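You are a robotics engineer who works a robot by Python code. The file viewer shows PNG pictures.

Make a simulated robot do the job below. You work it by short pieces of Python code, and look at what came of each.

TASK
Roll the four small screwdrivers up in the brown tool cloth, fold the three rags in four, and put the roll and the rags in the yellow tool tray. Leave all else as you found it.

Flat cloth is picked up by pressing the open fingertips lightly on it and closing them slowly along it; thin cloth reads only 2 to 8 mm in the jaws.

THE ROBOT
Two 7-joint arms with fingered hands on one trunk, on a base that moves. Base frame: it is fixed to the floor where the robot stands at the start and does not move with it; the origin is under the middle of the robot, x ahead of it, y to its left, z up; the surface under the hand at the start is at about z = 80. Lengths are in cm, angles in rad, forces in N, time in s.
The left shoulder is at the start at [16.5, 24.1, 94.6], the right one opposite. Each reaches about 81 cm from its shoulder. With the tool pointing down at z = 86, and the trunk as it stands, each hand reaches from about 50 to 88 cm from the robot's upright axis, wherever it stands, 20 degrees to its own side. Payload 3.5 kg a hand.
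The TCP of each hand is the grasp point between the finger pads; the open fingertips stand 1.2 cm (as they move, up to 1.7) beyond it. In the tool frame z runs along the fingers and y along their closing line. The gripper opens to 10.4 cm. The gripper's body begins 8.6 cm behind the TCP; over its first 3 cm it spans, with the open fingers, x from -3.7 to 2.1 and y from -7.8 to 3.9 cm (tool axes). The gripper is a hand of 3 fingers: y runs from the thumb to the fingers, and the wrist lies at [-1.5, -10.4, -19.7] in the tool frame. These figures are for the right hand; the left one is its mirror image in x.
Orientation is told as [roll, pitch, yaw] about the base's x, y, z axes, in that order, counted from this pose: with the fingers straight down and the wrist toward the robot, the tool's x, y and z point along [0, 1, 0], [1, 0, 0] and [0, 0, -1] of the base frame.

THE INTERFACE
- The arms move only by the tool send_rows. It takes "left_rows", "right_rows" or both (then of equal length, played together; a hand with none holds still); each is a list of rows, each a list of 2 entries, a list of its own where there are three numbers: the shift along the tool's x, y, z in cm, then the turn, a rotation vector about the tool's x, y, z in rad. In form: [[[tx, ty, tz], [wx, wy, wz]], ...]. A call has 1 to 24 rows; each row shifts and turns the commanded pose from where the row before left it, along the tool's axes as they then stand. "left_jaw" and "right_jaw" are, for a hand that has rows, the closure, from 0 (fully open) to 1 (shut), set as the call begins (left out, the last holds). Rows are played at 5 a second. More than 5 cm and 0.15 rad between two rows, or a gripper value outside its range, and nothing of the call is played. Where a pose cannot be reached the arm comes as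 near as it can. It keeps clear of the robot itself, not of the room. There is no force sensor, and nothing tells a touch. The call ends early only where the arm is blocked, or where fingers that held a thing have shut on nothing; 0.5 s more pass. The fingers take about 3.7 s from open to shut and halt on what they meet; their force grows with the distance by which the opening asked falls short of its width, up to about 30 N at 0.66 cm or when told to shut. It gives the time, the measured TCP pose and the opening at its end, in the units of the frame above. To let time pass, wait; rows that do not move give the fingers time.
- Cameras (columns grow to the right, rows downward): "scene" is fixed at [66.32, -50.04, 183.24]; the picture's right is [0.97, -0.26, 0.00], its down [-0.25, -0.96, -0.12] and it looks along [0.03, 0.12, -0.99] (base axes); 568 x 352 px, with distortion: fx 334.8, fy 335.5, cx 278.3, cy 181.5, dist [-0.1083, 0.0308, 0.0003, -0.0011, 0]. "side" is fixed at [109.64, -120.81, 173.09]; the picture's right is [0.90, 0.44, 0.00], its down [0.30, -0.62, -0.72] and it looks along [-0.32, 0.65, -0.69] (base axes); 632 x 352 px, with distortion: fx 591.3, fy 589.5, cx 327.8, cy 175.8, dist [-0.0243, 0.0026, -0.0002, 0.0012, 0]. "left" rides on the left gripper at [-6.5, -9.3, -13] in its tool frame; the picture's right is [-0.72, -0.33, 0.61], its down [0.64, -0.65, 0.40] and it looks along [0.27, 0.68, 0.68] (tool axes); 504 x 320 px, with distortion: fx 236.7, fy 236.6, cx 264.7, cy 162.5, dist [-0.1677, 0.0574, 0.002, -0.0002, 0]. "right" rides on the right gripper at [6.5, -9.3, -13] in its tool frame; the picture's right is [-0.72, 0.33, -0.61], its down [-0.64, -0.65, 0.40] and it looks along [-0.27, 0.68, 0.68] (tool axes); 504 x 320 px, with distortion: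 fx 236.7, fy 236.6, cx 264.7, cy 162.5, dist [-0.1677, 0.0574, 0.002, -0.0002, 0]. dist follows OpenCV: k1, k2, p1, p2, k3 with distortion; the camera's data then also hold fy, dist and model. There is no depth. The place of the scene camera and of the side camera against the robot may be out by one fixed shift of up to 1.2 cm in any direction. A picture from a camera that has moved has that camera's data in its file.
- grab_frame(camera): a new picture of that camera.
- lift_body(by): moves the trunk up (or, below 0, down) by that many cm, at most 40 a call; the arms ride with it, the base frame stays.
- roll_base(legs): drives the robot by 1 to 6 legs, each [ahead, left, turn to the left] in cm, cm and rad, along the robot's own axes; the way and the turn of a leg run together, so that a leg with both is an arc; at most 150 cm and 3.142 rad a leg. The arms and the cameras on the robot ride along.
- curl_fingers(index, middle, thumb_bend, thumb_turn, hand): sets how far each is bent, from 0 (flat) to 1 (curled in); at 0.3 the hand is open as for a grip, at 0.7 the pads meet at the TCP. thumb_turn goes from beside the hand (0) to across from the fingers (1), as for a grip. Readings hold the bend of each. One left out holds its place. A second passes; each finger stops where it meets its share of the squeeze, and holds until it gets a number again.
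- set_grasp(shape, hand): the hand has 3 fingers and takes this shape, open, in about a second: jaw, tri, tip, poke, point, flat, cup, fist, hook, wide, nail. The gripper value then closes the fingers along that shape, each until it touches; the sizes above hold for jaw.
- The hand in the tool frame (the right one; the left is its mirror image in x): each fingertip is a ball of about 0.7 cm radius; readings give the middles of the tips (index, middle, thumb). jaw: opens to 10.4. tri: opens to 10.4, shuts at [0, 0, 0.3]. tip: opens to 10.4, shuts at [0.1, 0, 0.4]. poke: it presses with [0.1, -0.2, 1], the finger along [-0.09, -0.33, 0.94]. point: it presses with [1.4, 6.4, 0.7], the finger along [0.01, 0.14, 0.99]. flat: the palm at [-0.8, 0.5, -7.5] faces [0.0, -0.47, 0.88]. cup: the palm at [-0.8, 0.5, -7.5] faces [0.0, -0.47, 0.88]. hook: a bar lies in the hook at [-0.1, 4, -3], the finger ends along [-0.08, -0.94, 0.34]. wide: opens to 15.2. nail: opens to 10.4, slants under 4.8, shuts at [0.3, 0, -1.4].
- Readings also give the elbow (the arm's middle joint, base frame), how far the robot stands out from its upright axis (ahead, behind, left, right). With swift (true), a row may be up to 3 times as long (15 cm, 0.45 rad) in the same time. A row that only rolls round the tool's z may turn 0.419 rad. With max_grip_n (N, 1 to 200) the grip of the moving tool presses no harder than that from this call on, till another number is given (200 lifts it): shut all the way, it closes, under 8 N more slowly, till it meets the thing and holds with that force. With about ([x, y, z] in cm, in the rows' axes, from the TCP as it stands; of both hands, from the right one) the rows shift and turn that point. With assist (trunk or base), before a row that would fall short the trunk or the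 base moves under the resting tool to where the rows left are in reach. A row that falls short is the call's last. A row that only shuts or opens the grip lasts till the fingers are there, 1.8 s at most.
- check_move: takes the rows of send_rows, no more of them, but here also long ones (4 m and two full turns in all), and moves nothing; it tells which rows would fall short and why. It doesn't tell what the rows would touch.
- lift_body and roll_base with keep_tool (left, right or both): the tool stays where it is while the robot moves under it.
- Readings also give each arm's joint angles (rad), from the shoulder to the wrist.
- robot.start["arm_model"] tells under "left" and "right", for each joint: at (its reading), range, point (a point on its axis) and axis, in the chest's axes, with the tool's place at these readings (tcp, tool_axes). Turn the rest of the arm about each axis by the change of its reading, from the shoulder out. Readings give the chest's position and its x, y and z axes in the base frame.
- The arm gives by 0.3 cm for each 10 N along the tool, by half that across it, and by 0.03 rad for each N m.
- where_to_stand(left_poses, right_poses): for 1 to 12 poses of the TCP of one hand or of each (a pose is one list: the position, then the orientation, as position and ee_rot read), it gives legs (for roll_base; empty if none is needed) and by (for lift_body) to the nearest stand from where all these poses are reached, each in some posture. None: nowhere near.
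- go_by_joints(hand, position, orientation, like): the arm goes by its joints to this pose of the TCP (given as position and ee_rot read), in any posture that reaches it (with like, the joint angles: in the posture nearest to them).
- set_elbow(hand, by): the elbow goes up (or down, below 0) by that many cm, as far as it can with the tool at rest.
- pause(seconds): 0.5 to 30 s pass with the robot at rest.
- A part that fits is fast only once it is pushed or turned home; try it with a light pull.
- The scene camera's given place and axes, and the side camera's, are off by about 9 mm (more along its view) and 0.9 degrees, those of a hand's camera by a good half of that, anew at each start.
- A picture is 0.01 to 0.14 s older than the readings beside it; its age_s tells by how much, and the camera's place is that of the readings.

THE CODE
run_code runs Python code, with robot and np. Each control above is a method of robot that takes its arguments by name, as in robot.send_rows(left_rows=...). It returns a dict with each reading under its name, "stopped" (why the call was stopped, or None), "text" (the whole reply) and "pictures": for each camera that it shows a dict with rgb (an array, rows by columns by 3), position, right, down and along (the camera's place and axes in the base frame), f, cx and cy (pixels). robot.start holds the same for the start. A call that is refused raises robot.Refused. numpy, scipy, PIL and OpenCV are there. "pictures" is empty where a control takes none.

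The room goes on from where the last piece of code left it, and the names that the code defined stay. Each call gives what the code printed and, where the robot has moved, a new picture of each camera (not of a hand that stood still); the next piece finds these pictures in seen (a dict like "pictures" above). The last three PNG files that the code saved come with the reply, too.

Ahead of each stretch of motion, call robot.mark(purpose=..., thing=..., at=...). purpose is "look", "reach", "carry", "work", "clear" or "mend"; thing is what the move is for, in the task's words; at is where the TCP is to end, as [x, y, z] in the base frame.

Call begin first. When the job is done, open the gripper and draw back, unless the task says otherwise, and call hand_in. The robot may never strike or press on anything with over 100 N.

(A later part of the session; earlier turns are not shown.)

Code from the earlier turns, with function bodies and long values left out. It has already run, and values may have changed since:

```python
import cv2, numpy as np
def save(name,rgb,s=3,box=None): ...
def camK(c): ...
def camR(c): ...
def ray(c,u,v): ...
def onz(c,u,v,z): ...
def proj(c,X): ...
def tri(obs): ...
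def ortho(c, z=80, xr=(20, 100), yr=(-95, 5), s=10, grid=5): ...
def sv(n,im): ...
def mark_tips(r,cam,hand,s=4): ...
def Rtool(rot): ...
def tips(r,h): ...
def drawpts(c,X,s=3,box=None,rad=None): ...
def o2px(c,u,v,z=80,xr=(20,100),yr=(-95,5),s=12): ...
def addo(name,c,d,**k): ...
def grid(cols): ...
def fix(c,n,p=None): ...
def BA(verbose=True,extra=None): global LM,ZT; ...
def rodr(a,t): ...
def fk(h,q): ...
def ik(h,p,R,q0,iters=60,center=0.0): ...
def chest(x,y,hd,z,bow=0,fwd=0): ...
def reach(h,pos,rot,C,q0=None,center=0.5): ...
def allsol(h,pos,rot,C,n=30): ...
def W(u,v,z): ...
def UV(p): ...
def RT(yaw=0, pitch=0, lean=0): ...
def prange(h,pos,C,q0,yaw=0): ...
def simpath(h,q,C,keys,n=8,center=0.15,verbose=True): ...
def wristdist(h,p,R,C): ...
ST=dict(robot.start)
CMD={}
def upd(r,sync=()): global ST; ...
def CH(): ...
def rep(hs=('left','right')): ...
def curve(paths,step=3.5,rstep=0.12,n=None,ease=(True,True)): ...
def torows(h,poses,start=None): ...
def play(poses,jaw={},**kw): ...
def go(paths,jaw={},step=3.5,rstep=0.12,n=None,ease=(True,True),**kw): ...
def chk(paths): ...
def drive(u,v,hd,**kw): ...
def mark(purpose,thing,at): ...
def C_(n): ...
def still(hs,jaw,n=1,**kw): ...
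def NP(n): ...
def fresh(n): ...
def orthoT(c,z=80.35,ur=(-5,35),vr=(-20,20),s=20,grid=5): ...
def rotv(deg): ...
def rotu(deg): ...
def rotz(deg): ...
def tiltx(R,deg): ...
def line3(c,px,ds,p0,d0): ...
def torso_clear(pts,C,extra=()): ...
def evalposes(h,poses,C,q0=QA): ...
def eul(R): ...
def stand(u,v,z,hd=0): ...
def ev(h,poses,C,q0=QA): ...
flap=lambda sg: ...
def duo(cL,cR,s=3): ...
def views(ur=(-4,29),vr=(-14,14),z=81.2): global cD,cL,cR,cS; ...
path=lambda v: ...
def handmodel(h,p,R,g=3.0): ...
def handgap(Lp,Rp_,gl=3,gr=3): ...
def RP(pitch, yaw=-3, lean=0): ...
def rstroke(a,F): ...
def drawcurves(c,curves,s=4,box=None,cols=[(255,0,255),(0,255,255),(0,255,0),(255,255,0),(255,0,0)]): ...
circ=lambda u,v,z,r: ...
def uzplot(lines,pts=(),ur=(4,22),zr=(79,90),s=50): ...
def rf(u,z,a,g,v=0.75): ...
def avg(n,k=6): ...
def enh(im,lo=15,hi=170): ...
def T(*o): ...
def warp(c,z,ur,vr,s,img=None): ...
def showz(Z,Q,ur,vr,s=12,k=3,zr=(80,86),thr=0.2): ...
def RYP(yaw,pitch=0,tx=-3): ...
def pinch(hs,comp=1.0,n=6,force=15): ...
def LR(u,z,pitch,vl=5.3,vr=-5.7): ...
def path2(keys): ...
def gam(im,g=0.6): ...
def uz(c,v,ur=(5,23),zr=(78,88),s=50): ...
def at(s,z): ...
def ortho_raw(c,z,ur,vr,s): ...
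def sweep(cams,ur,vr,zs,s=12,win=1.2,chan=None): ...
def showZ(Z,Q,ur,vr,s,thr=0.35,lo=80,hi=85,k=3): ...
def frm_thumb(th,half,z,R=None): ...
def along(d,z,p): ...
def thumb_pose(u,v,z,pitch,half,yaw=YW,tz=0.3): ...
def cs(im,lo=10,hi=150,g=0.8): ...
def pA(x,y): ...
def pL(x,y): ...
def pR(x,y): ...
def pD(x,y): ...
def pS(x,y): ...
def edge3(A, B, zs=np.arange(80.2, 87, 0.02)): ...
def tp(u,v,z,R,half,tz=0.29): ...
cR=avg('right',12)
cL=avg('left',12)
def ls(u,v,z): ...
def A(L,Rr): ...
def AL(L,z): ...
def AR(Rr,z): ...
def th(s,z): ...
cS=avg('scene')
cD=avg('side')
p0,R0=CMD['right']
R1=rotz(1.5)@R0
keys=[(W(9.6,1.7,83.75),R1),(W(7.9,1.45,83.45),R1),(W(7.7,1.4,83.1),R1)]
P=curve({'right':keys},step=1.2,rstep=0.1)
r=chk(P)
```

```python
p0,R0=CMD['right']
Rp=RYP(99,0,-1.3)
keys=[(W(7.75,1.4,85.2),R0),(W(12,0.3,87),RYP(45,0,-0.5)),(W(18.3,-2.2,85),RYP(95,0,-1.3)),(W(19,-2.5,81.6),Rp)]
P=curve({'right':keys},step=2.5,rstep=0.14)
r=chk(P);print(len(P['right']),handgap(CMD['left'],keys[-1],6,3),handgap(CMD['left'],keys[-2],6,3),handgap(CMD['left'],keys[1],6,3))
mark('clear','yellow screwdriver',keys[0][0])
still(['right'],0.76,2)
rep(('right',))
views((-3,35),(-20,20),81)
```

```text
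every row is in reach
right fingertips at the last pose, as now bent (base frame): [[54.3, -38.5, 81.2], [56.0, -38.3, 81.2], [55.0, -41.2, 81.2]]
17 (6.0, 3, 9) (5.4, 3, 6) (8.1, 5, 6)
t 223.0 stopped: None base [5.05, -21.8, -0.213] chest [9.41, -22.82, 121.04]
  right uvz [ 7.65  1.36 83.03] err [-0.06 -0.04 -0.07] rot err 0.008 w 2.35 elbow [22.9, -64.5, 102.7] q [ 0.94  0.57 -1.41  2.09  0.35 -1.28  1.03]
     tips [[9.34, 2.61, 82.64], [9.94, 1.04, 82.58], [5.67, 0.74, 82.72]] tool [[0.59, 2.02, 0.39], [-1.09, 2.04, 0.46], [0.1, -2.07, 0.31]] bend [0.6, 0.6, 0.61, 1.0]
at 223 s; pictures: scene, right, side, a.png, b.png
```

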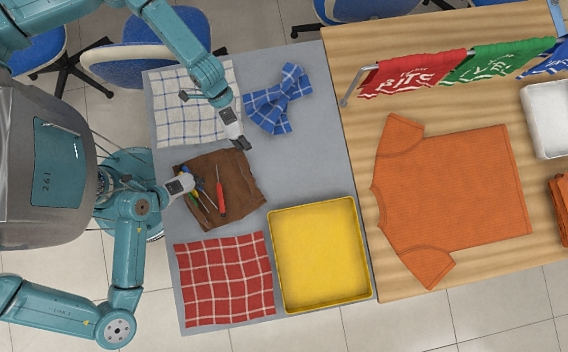

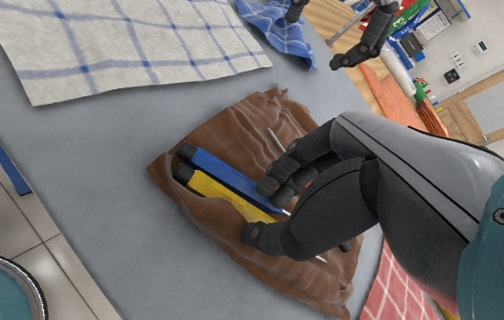

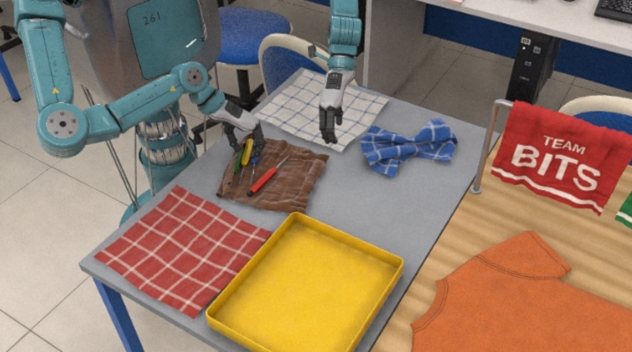

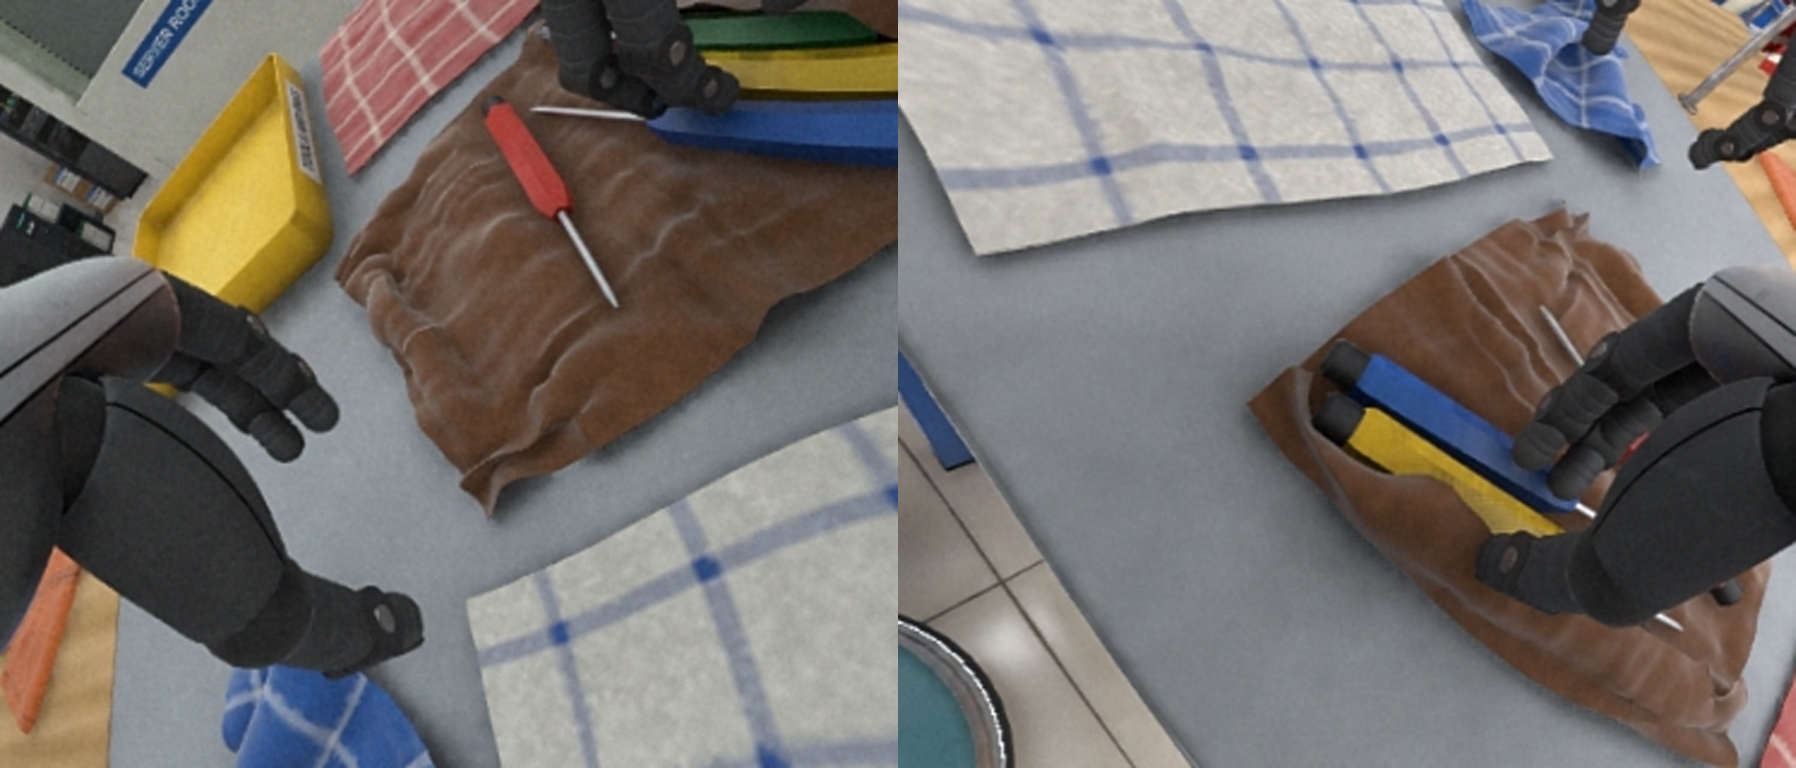

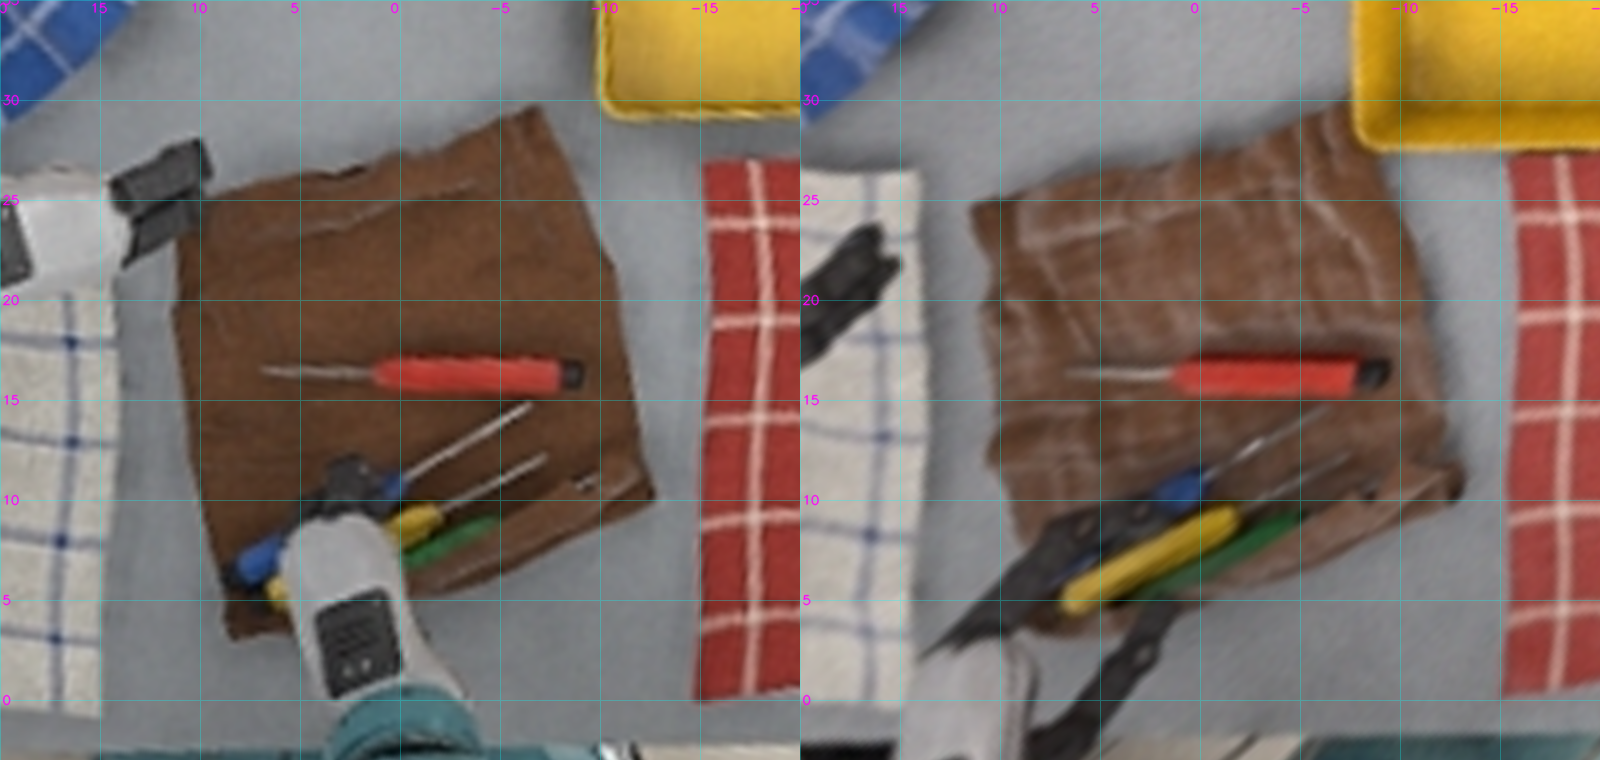

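```python
cS=avg('scene');cD=avg('side');cL=avg('left');cR=avg('right')
sv('c.png',np.hstack([gam(orthoT(cL,81.2,(0,22),(-14,12),30,2)),gam(orthoT(cR,81.2,(0,22),(-14,12),30,2))]))
sv('d.png',np.hstack([gam(orthoT(cS,81.2,(0,22),(-14,12),30,2)),gam(orthoT(cD,81.2,(0,22),(-14,12),30,2))]))
save('e.png',gam(cD['rgb']),9,(205,115,335,215))
print(robot.start['arm_model']['right'])
```

```text
{'at': [0.68679, 1.89194, 0.61052, 2.01219, -1.21318, 1.62804, -2.53369], 'range': [[-1.15192, 2.96706], [-0.40143, 2.56563], [-2.56563, 2.56563], [0.03491, 2.51327], [-2.86234, 2.86234], [-2.00713, 2.00713], [-3.00197, 3.00197]], 'point': [[2.0, -17.35, 0.0], [2.0, -24.05, 0.0], [0.19, -32.64, 2.21], [-3.21, -52.15, 10.06], [-0.29, -49.32, 18.5], [6.28, -38.55, 32.61], [11.09, -38.56, 29.96]], 'axis': [[0.0, -1.0, 0.0], [-0.7733, 0.0, -0.634], [-0.2002, -0.9489, 0.2442], [-0.9363, 0.2587, 0.2377], [0.3466, 0.5691, 0.7457], [-0.2738, 0.8217, -0.4998], [0.8759, -0.0016, -0.4825]], 'slides': [False, False, False, False, False, False, False], 'tcp': [23.88, -37.07, 18.89], 'tool_axes': [[0.0021, 1.0, 0.0005], [0.9125, -0.0021, 0.4092], [0.4092, -0.0004, -0.9125]]}
at 223 s; pictures: c.png, d.png, e.png
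```

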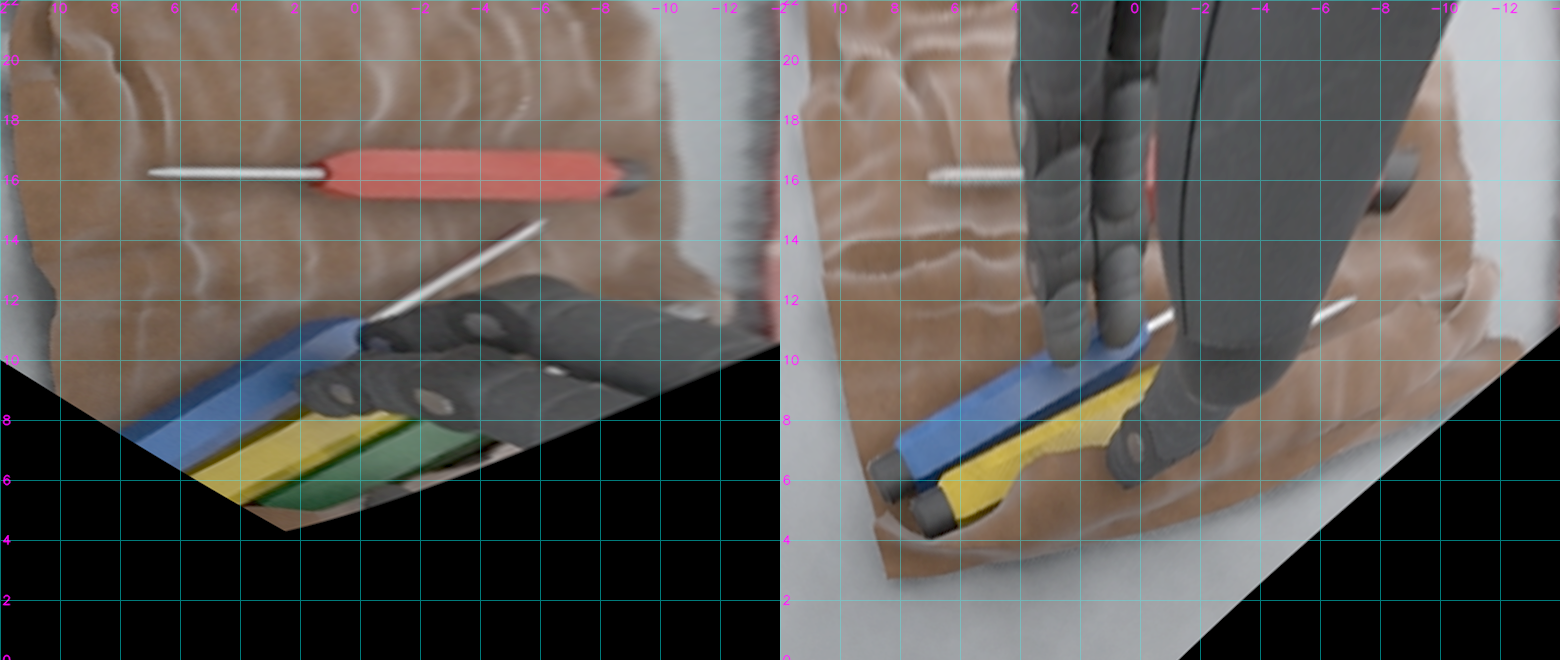

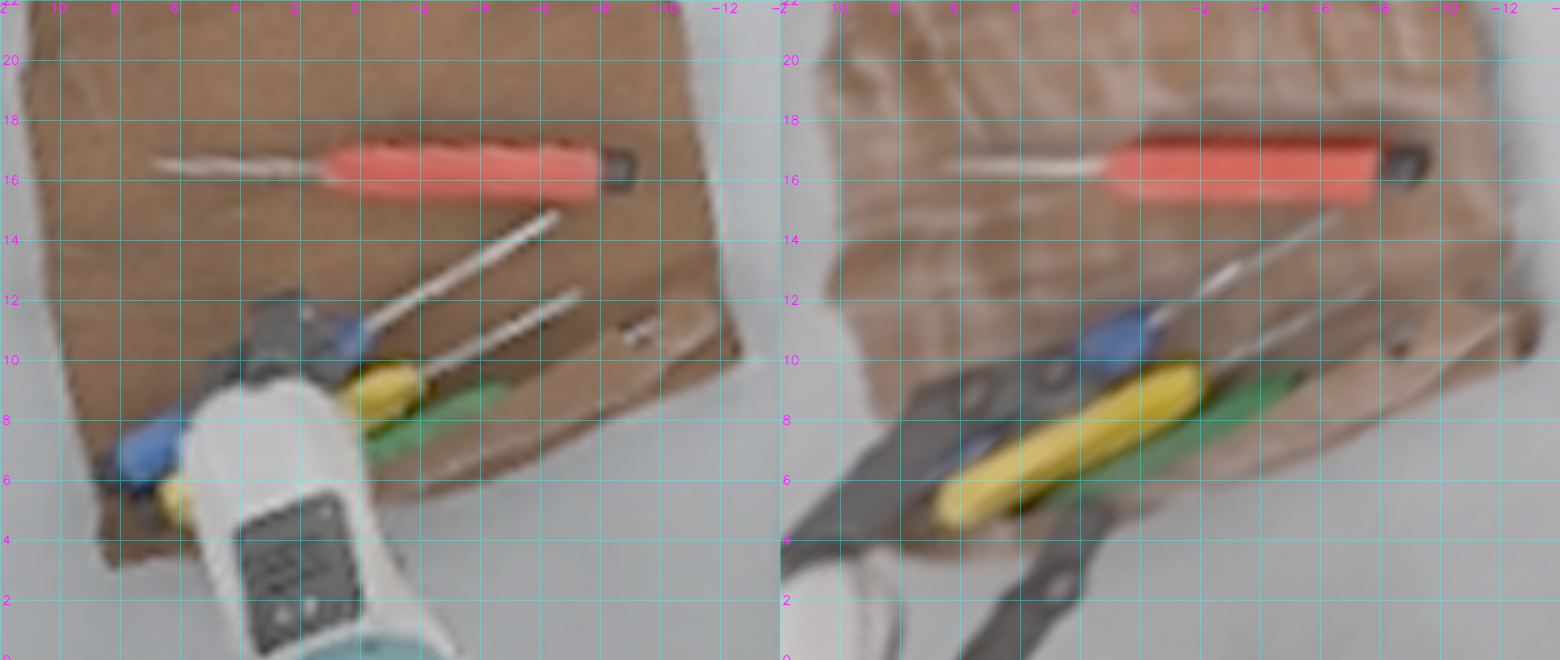

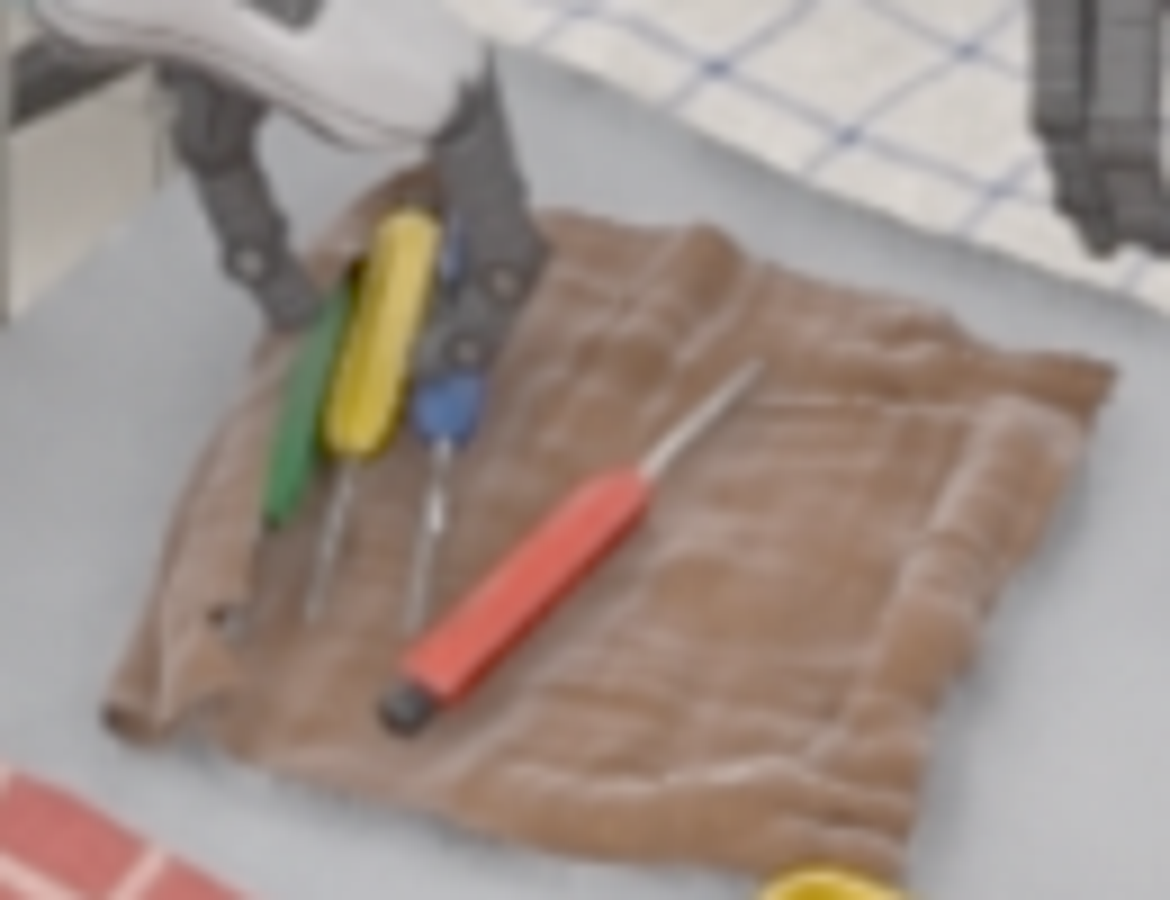

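```python
CH15=np.radians(15);es=np.array([np.cos(CH15),np.sin(CH15)]);et=np.array([-np.sin(CH15),np.cos(CH15)])
def ST2(s,t,z): q=es*s+et*t;return W(q[0],q[1],z)
def st(p): q=UV(p);return np.array([q[:2]@es,q[:2]@et,q[2]])
def yawpath(p_from,p_to,y0,y1,n,pitch=0):
    return [(p_from+(p_to-p_from)*k/n,RT(y0+(y1-y0)*k/n,pitch*k/n)) for k in range(1,n+1)]
for y1 in (195,-165):
    for tgt in ((9.5,-7.5),(21,-7.5)):
        print(y1,tgt)
        Pp=[(W(7.6,-2,86),RT(25))]+yawpath(W(7.6,-2,86),ST2(*tgt,85),25,y1,20)+[(ST2(*tgt,81.4),RT(y1))]
        chk({'right':Pp})
```

```text
195 (9.5, -7.5)
every row is in reach
right fingertips at the last pose, as now bent (base frame): [[45.0, -42.2, 80.9], [44.7, -40.5, 80.9], [49.0, -40.9, 81.0]]
195 (21, -7.5)
right hand would fall short: row 16, 17, 18, 19, 20, 21, 22 (row 16: the arm is stretched; short by 0.8 cm and 0.14 rad; the last pose is in reach with the trunk moved by -15.0 cm; with assist the robot looks for a place from which the rows are in reach)
right fingertips at the last pose, as now bent (base frame): [[56.4, -40.2, 80.9], [56.1, -38.6, 80.9], [60.3, -39.0, 81.0]]
-165 (9.5, -7.5)
right hand would fall short: row 15, 16, 17, 18, 19, 20, 21, 22 (row 15: joint 6, 7 at its end (1 is at the shoulder); short by 0.2 cm and 0.122 rad; another posture of the arm reaches the last pose; with assist the robot looks for a place from which the rows are in reach)
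right fingertips at the last pose, as now bent (base frame): [[45.0, -42.2, 80.9], [44.7, -40.5, 80.9], [48.9, -40.9, 81.0]]
-165 (21, -7.5)
right hand would fall short: row 17, 18, 19, 20, 21, 22 (row 17: joint 2 at its end (1 is at the shoulder); short by 0.5 cm and 0.087 rad; the last pose is in reach with the trunk moved by -15.0 cm; with assist the robot looks for a place from which the rows are in reach)
right fingertips at the last pose, as now bent (base frame): [[56.4, -40.2, 80.9], [56.1, -38.6, 80.9], [60.3, -39.0, 81.0]]
at 223 s; pictures: scene, side
```

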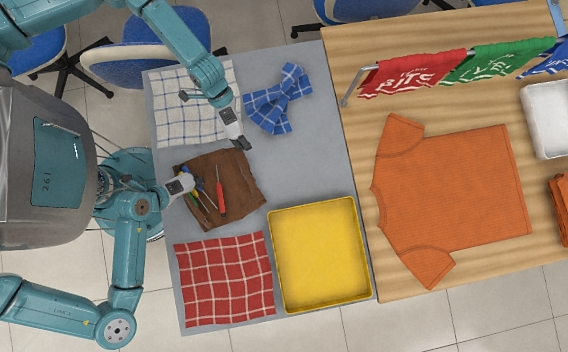

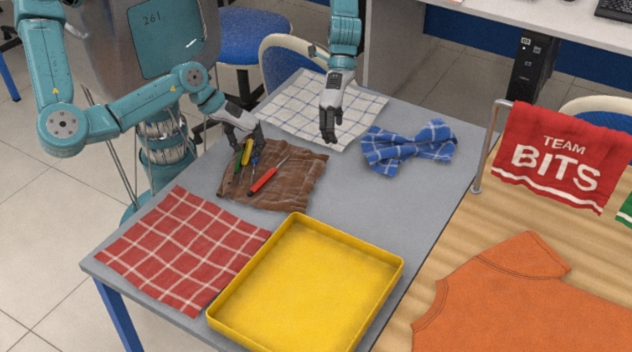

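```python
def wedge(B,yw,pre,half=2.05,prof=((1.15,84.0),(1.1,82.7),(1.75,81.95),(2.2,81.6),(2.1,81.05))):
    R=RT(yw,0,0);e=np.array([np.cos(np.radians(yw)),np.sin(np.radians(yw))]);B=np.array(B)
    ks=[tp(*(B+e*s),z,R,half) for s,z in prof]
    P1=curve({'right':pre+ks[:2]},step=1.8,rstep=0.12,ease=(True,True))
    CM=dict(CMD);CMD['right']=P1['right'][-1];P2=curve({'right':ks[2:]},step=0.55,rstep=0.1,ease=(False,True));CMD.update(CM)
    return {'right':P1['right']+P2['right']}
p0,R0=CMD['right']
P=wedge((7.5,1.65),30,[(p0+np.array([0.2,0,1.3]),R0)]);print(len(P['right']))
r=chk(P)
if 'every row' in r['text']:
    mark('reach','blue screwdriver',P['right'][-1][0])
    play(P,{'right':0.74})
    rep(('right',))
    views((-3,35),(-20,20),81)
```

```text
12
every row is in reach
right fingertips at the last pose, as now bent (base frame): [[49.2, -31.4, 80.8], [49.9, -33.0, 80.8], [45.7, -33.7, 80.9]]
t 225.7 stopped: None base [5.05, -21.8, -0.213] chest [9.4, -22.82, 121.05]
  right uvz [11.08  3.75 81.34] err [-0.02  0.03  0.  ] rot err 0.006 w 2.58 elbow [24.9, -62.7, 102.9] q [ 0.99  0.49 -1.42  1.88  0.46 -1.09  0.82]
     tips [[12.54, 5.26, 80.95], [13.39, 3.82, 80.89], [9.21, 2.67, 81.09]] tool [[0.59, 2.02, 0.39], [-1.09, 2.04, 0.46], [-0.01, -2.16, 0.25]] bend [0.59, 0.59, 0.6, 1.0]
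at 226 s; pictures: scene, right, side, a.png, b.png
```

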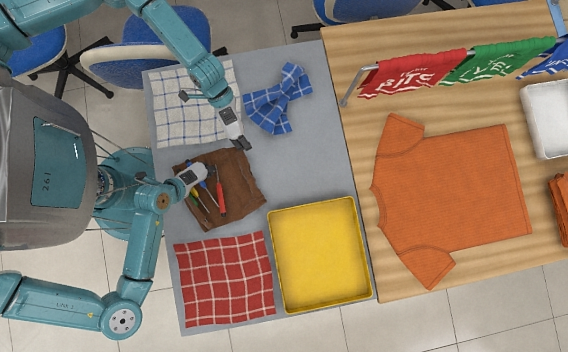

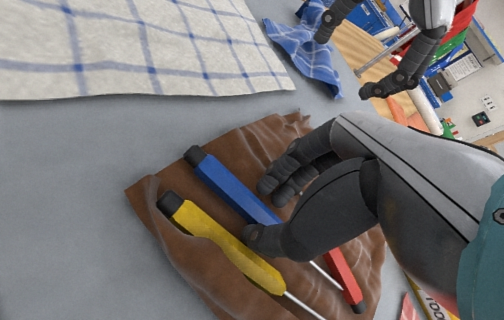

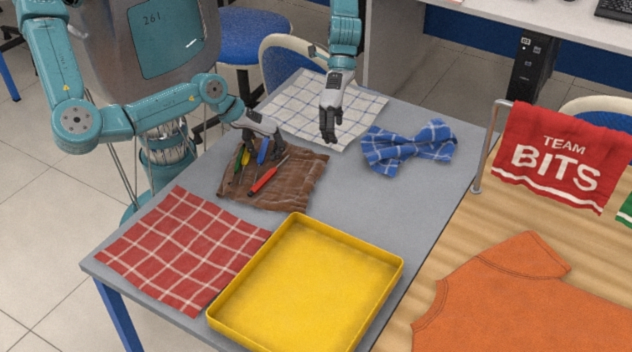

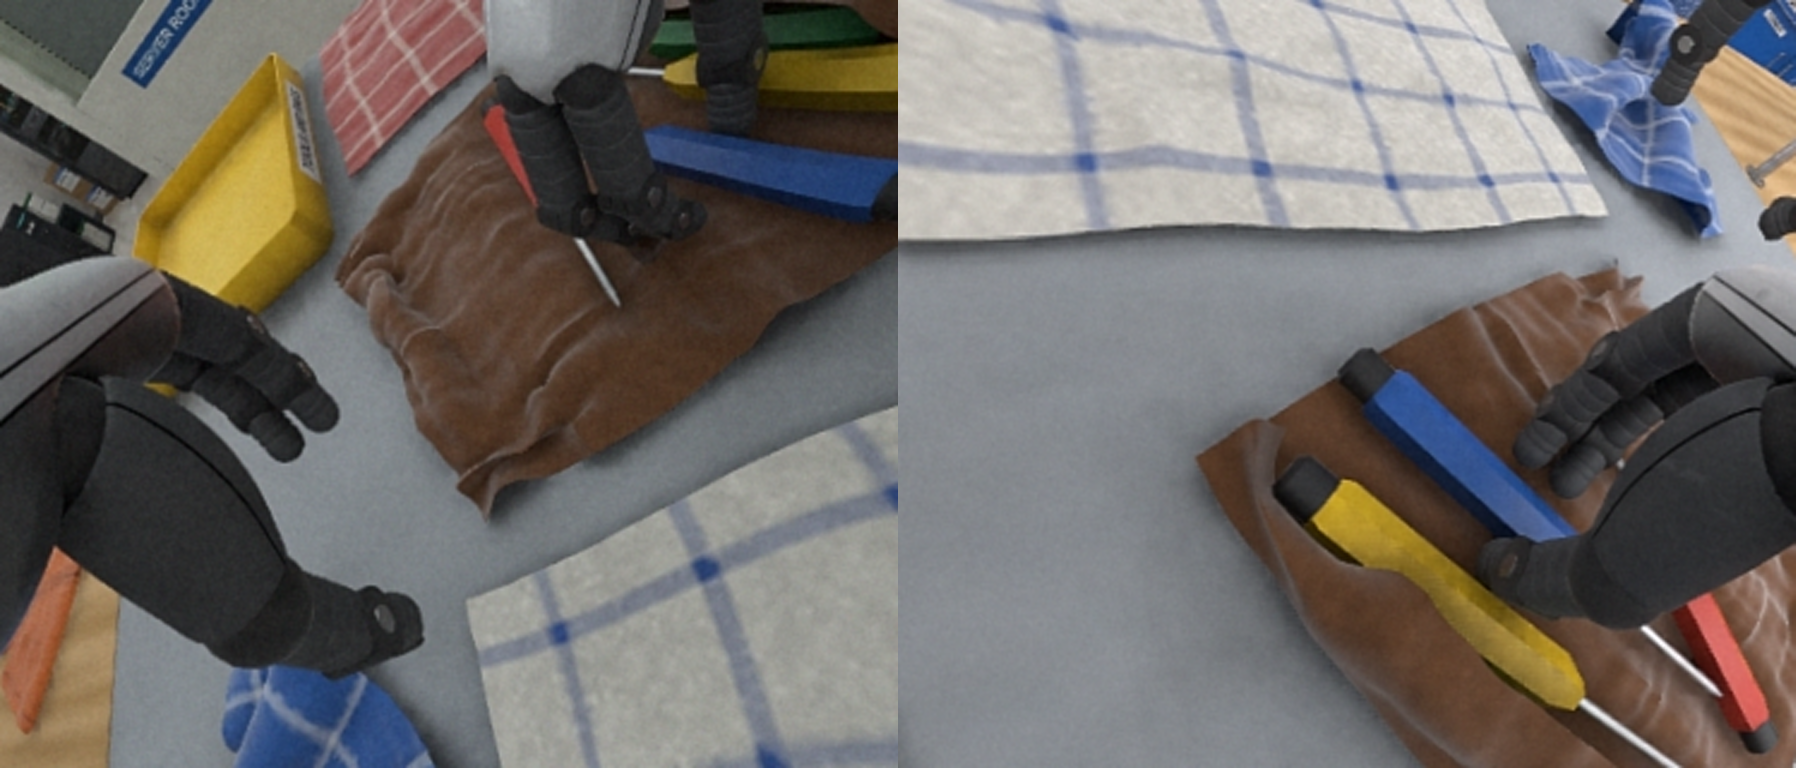

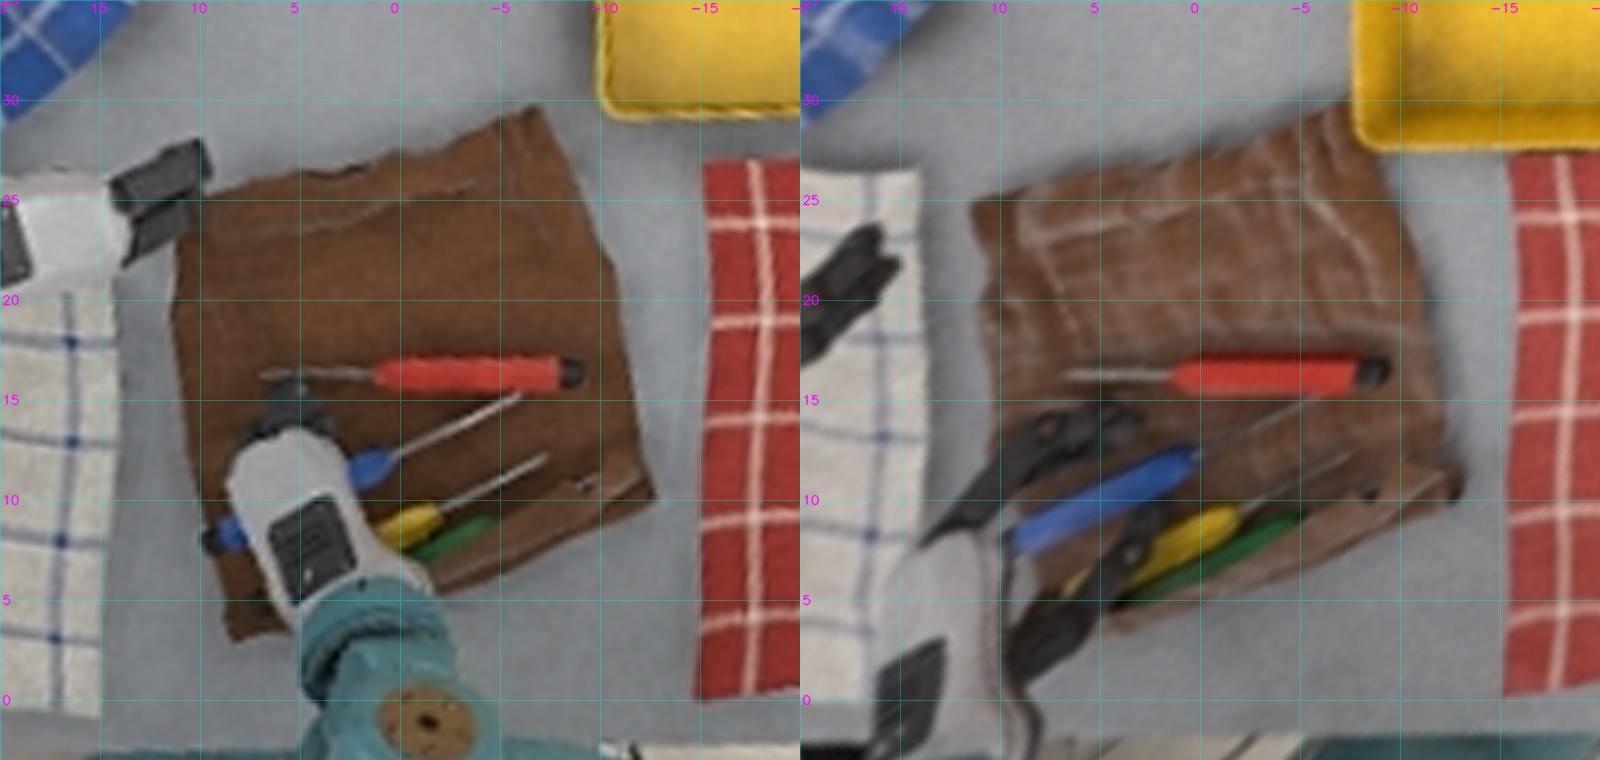

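```python
def take(thing,back=0.3,up=0.12,lift=2.6,dp=np.zeros(3)):
    p0,R0=CMD['right'];mark('reach',thing,p0)
    play({'right':[(p0+R0[:,1]*[1,1,0]*(-back*k/3)+np.array([0,0,up*min(1,k/2)]),R0) for k in (1,2,3,3)]},{'right':1},max_grip_n=9)
    rep(('right',))
    p0,R0=CMD['right']
    if ST['right_grip_width']>0.8 and lift:
        mark('carry',thing,p0+[0,0,lift]+dp)
        go({'right':[(p0+np.array([0,0,lift*0.5]),R0),(p0+np.array([0,0,lift])+dp,R0)]},step=0.9)
        rep(('right',))
take('blue screwdriver',lift=2.3)
views((-3,35),(-20,20),81)
z=UV(np.array(ST['right_position']))[2]-0.23
sv('b.png',np.hstack([gam(orthoT(cL,z,(0,22),(-14,12),30,2)),gam(orthoT(cR,z,(0,22),(-14,12),30,2))]))
```

```text
t 226.8 stopped: None base [5.05, -21.8, -0.213] chest [9.39, -22.82, 121.04]
  right uvz [10.78  3.49 81.4 ] err [-0.06 -0.08 -0.06] rot err 0.007 w 0.93 elbow [24.7, -62.9, 102.9] q [ 0.98  0.5  -1.42  1.9   0.46 -1.1   0.82]
     tips [[11.6, 4.57, 80.91], [12.28, 3.0, 81.02], [9.32, 2.64, 81.01]] tool [[0.53, 1.25, 0.49], [-1.17, 1.06, 0.39], [-0.01, -1.69, 0.39]] bend [0.65, 0.66, 0.66, 1.0]
t 228.1 stopped: None base [5.05, -21.8, -0.213] chest [9.44, -22.83, 120.98]
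  right uvz [10.81  3.57 83.7 ] err [-0.02  0.   -0.06] rot err 0.007 w 0.9 elbow [25.5, -63.3, 104.1] q [ 1.03  0.51 -1.42  1.95  0.5  -1.15  0.84]
     tips [[11.54, 4.69, 83.3], [12.31, 3.08, 83.32], [9.35, 2.73, 83.31]] tool [[0.61, 1.19, 0.4], [-1.17, 1.06, 0.39], [-0.01, -1.69, 0.39]] bend [0.66, 0.67, 0.67, 1.0]
at 228 s; pictures: scene, right, side, a.png, b.png
```

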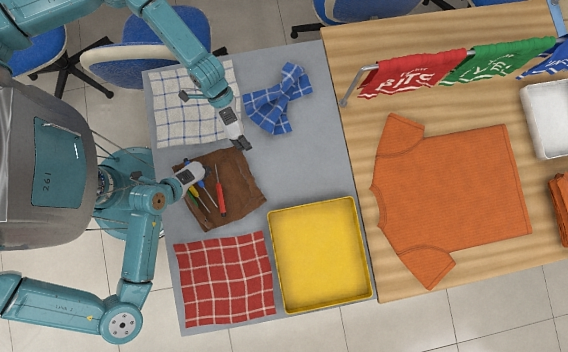

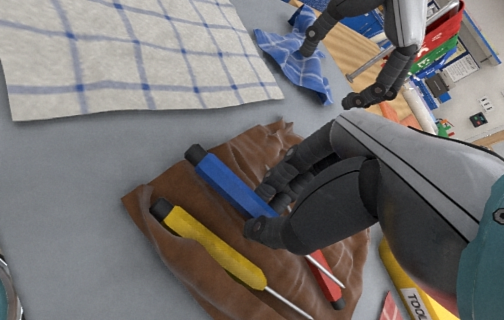

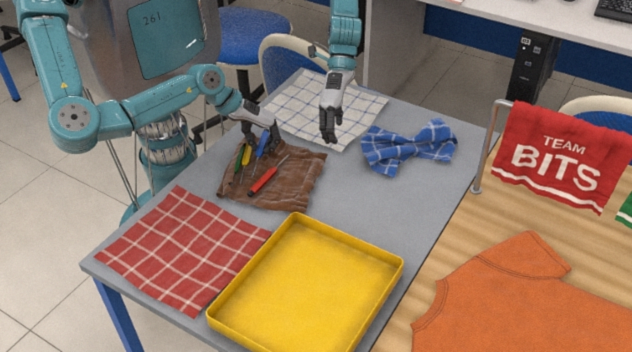

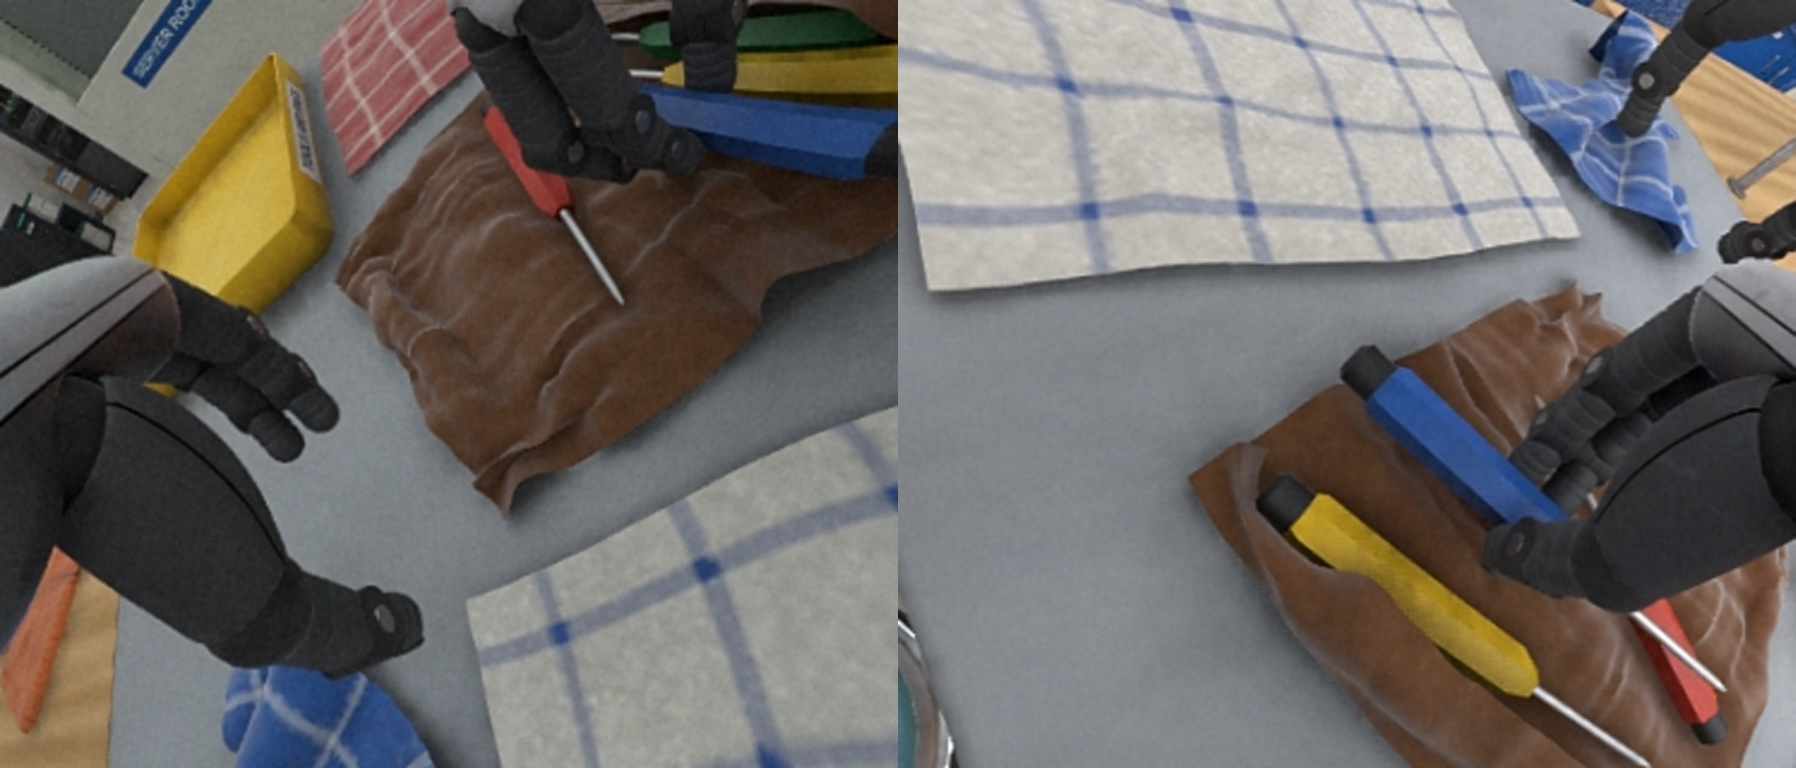

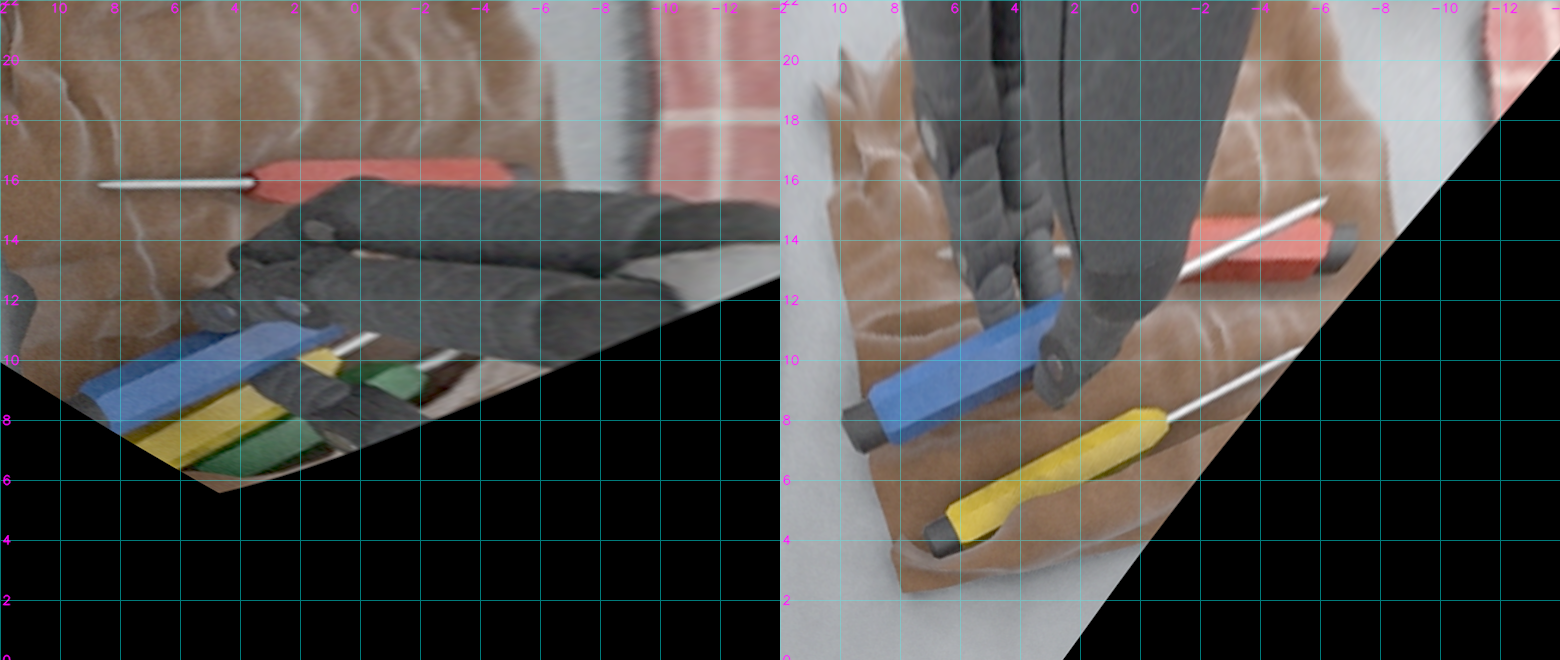

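```python
R1=RT(18.5)
keys=[(ST2(16,-0.2,84.0),RT(22)),(ST2(19.2,-0.9,83.2),R1),(ST2(19.4,-1.0,81.85),R1),(ST2(18.0,-1.0,81.6),R1)]
P=curve({'right':keys},step=1.3,rstep=0.1)
r=chk(P);print(len(P['right']),[handgap(CMD['left'],k,6,3) for k in keys])
if 'every row' in r['text']:
    mark('carry','blue screwdriver',keys[-1][0])
    play(P)
    rep(('right',))
    views((-3,35),(-20,20),81)
```

```text
every row is in reach
right fingertips at the last pose, as now bent (base frame): [[55.2, -32.6, 81.1], [55.5, -34.3, 81.1], [52.5, -33.8, 81.1]]
11 [(4.3, 3, 6), (1.9, 0, 5), (2.0, 0, 5), (3.4, 0, 5)]
t 230.8 stopped: None base [5.05, -21.8, -0.213] chest [9.45, -22.83, 120.94]
  right uvz [17.57  3.66 81.54] err [-0.08 -0.03 -0.06] rot err 0.005 w 0.9 elbow [27.6, -59.6, 103.4] q [ 1.04  0.36 -1.38  1.65  0.46 -1.12  0.91]
     tips [[18.51, 4.61, 81.14], [18.95, 2.88, 81.16], [16.05, 3.19, 81.15]] tool [[0.61, 1.19, 0.4], [-1.17, 1.06, 0.39], [0.04, -1.59, 0.39]] bend [0.66, 0.67, 0.67, 1.0]
at 231 s; pictures: scene, right, side, a.png, b.png
```

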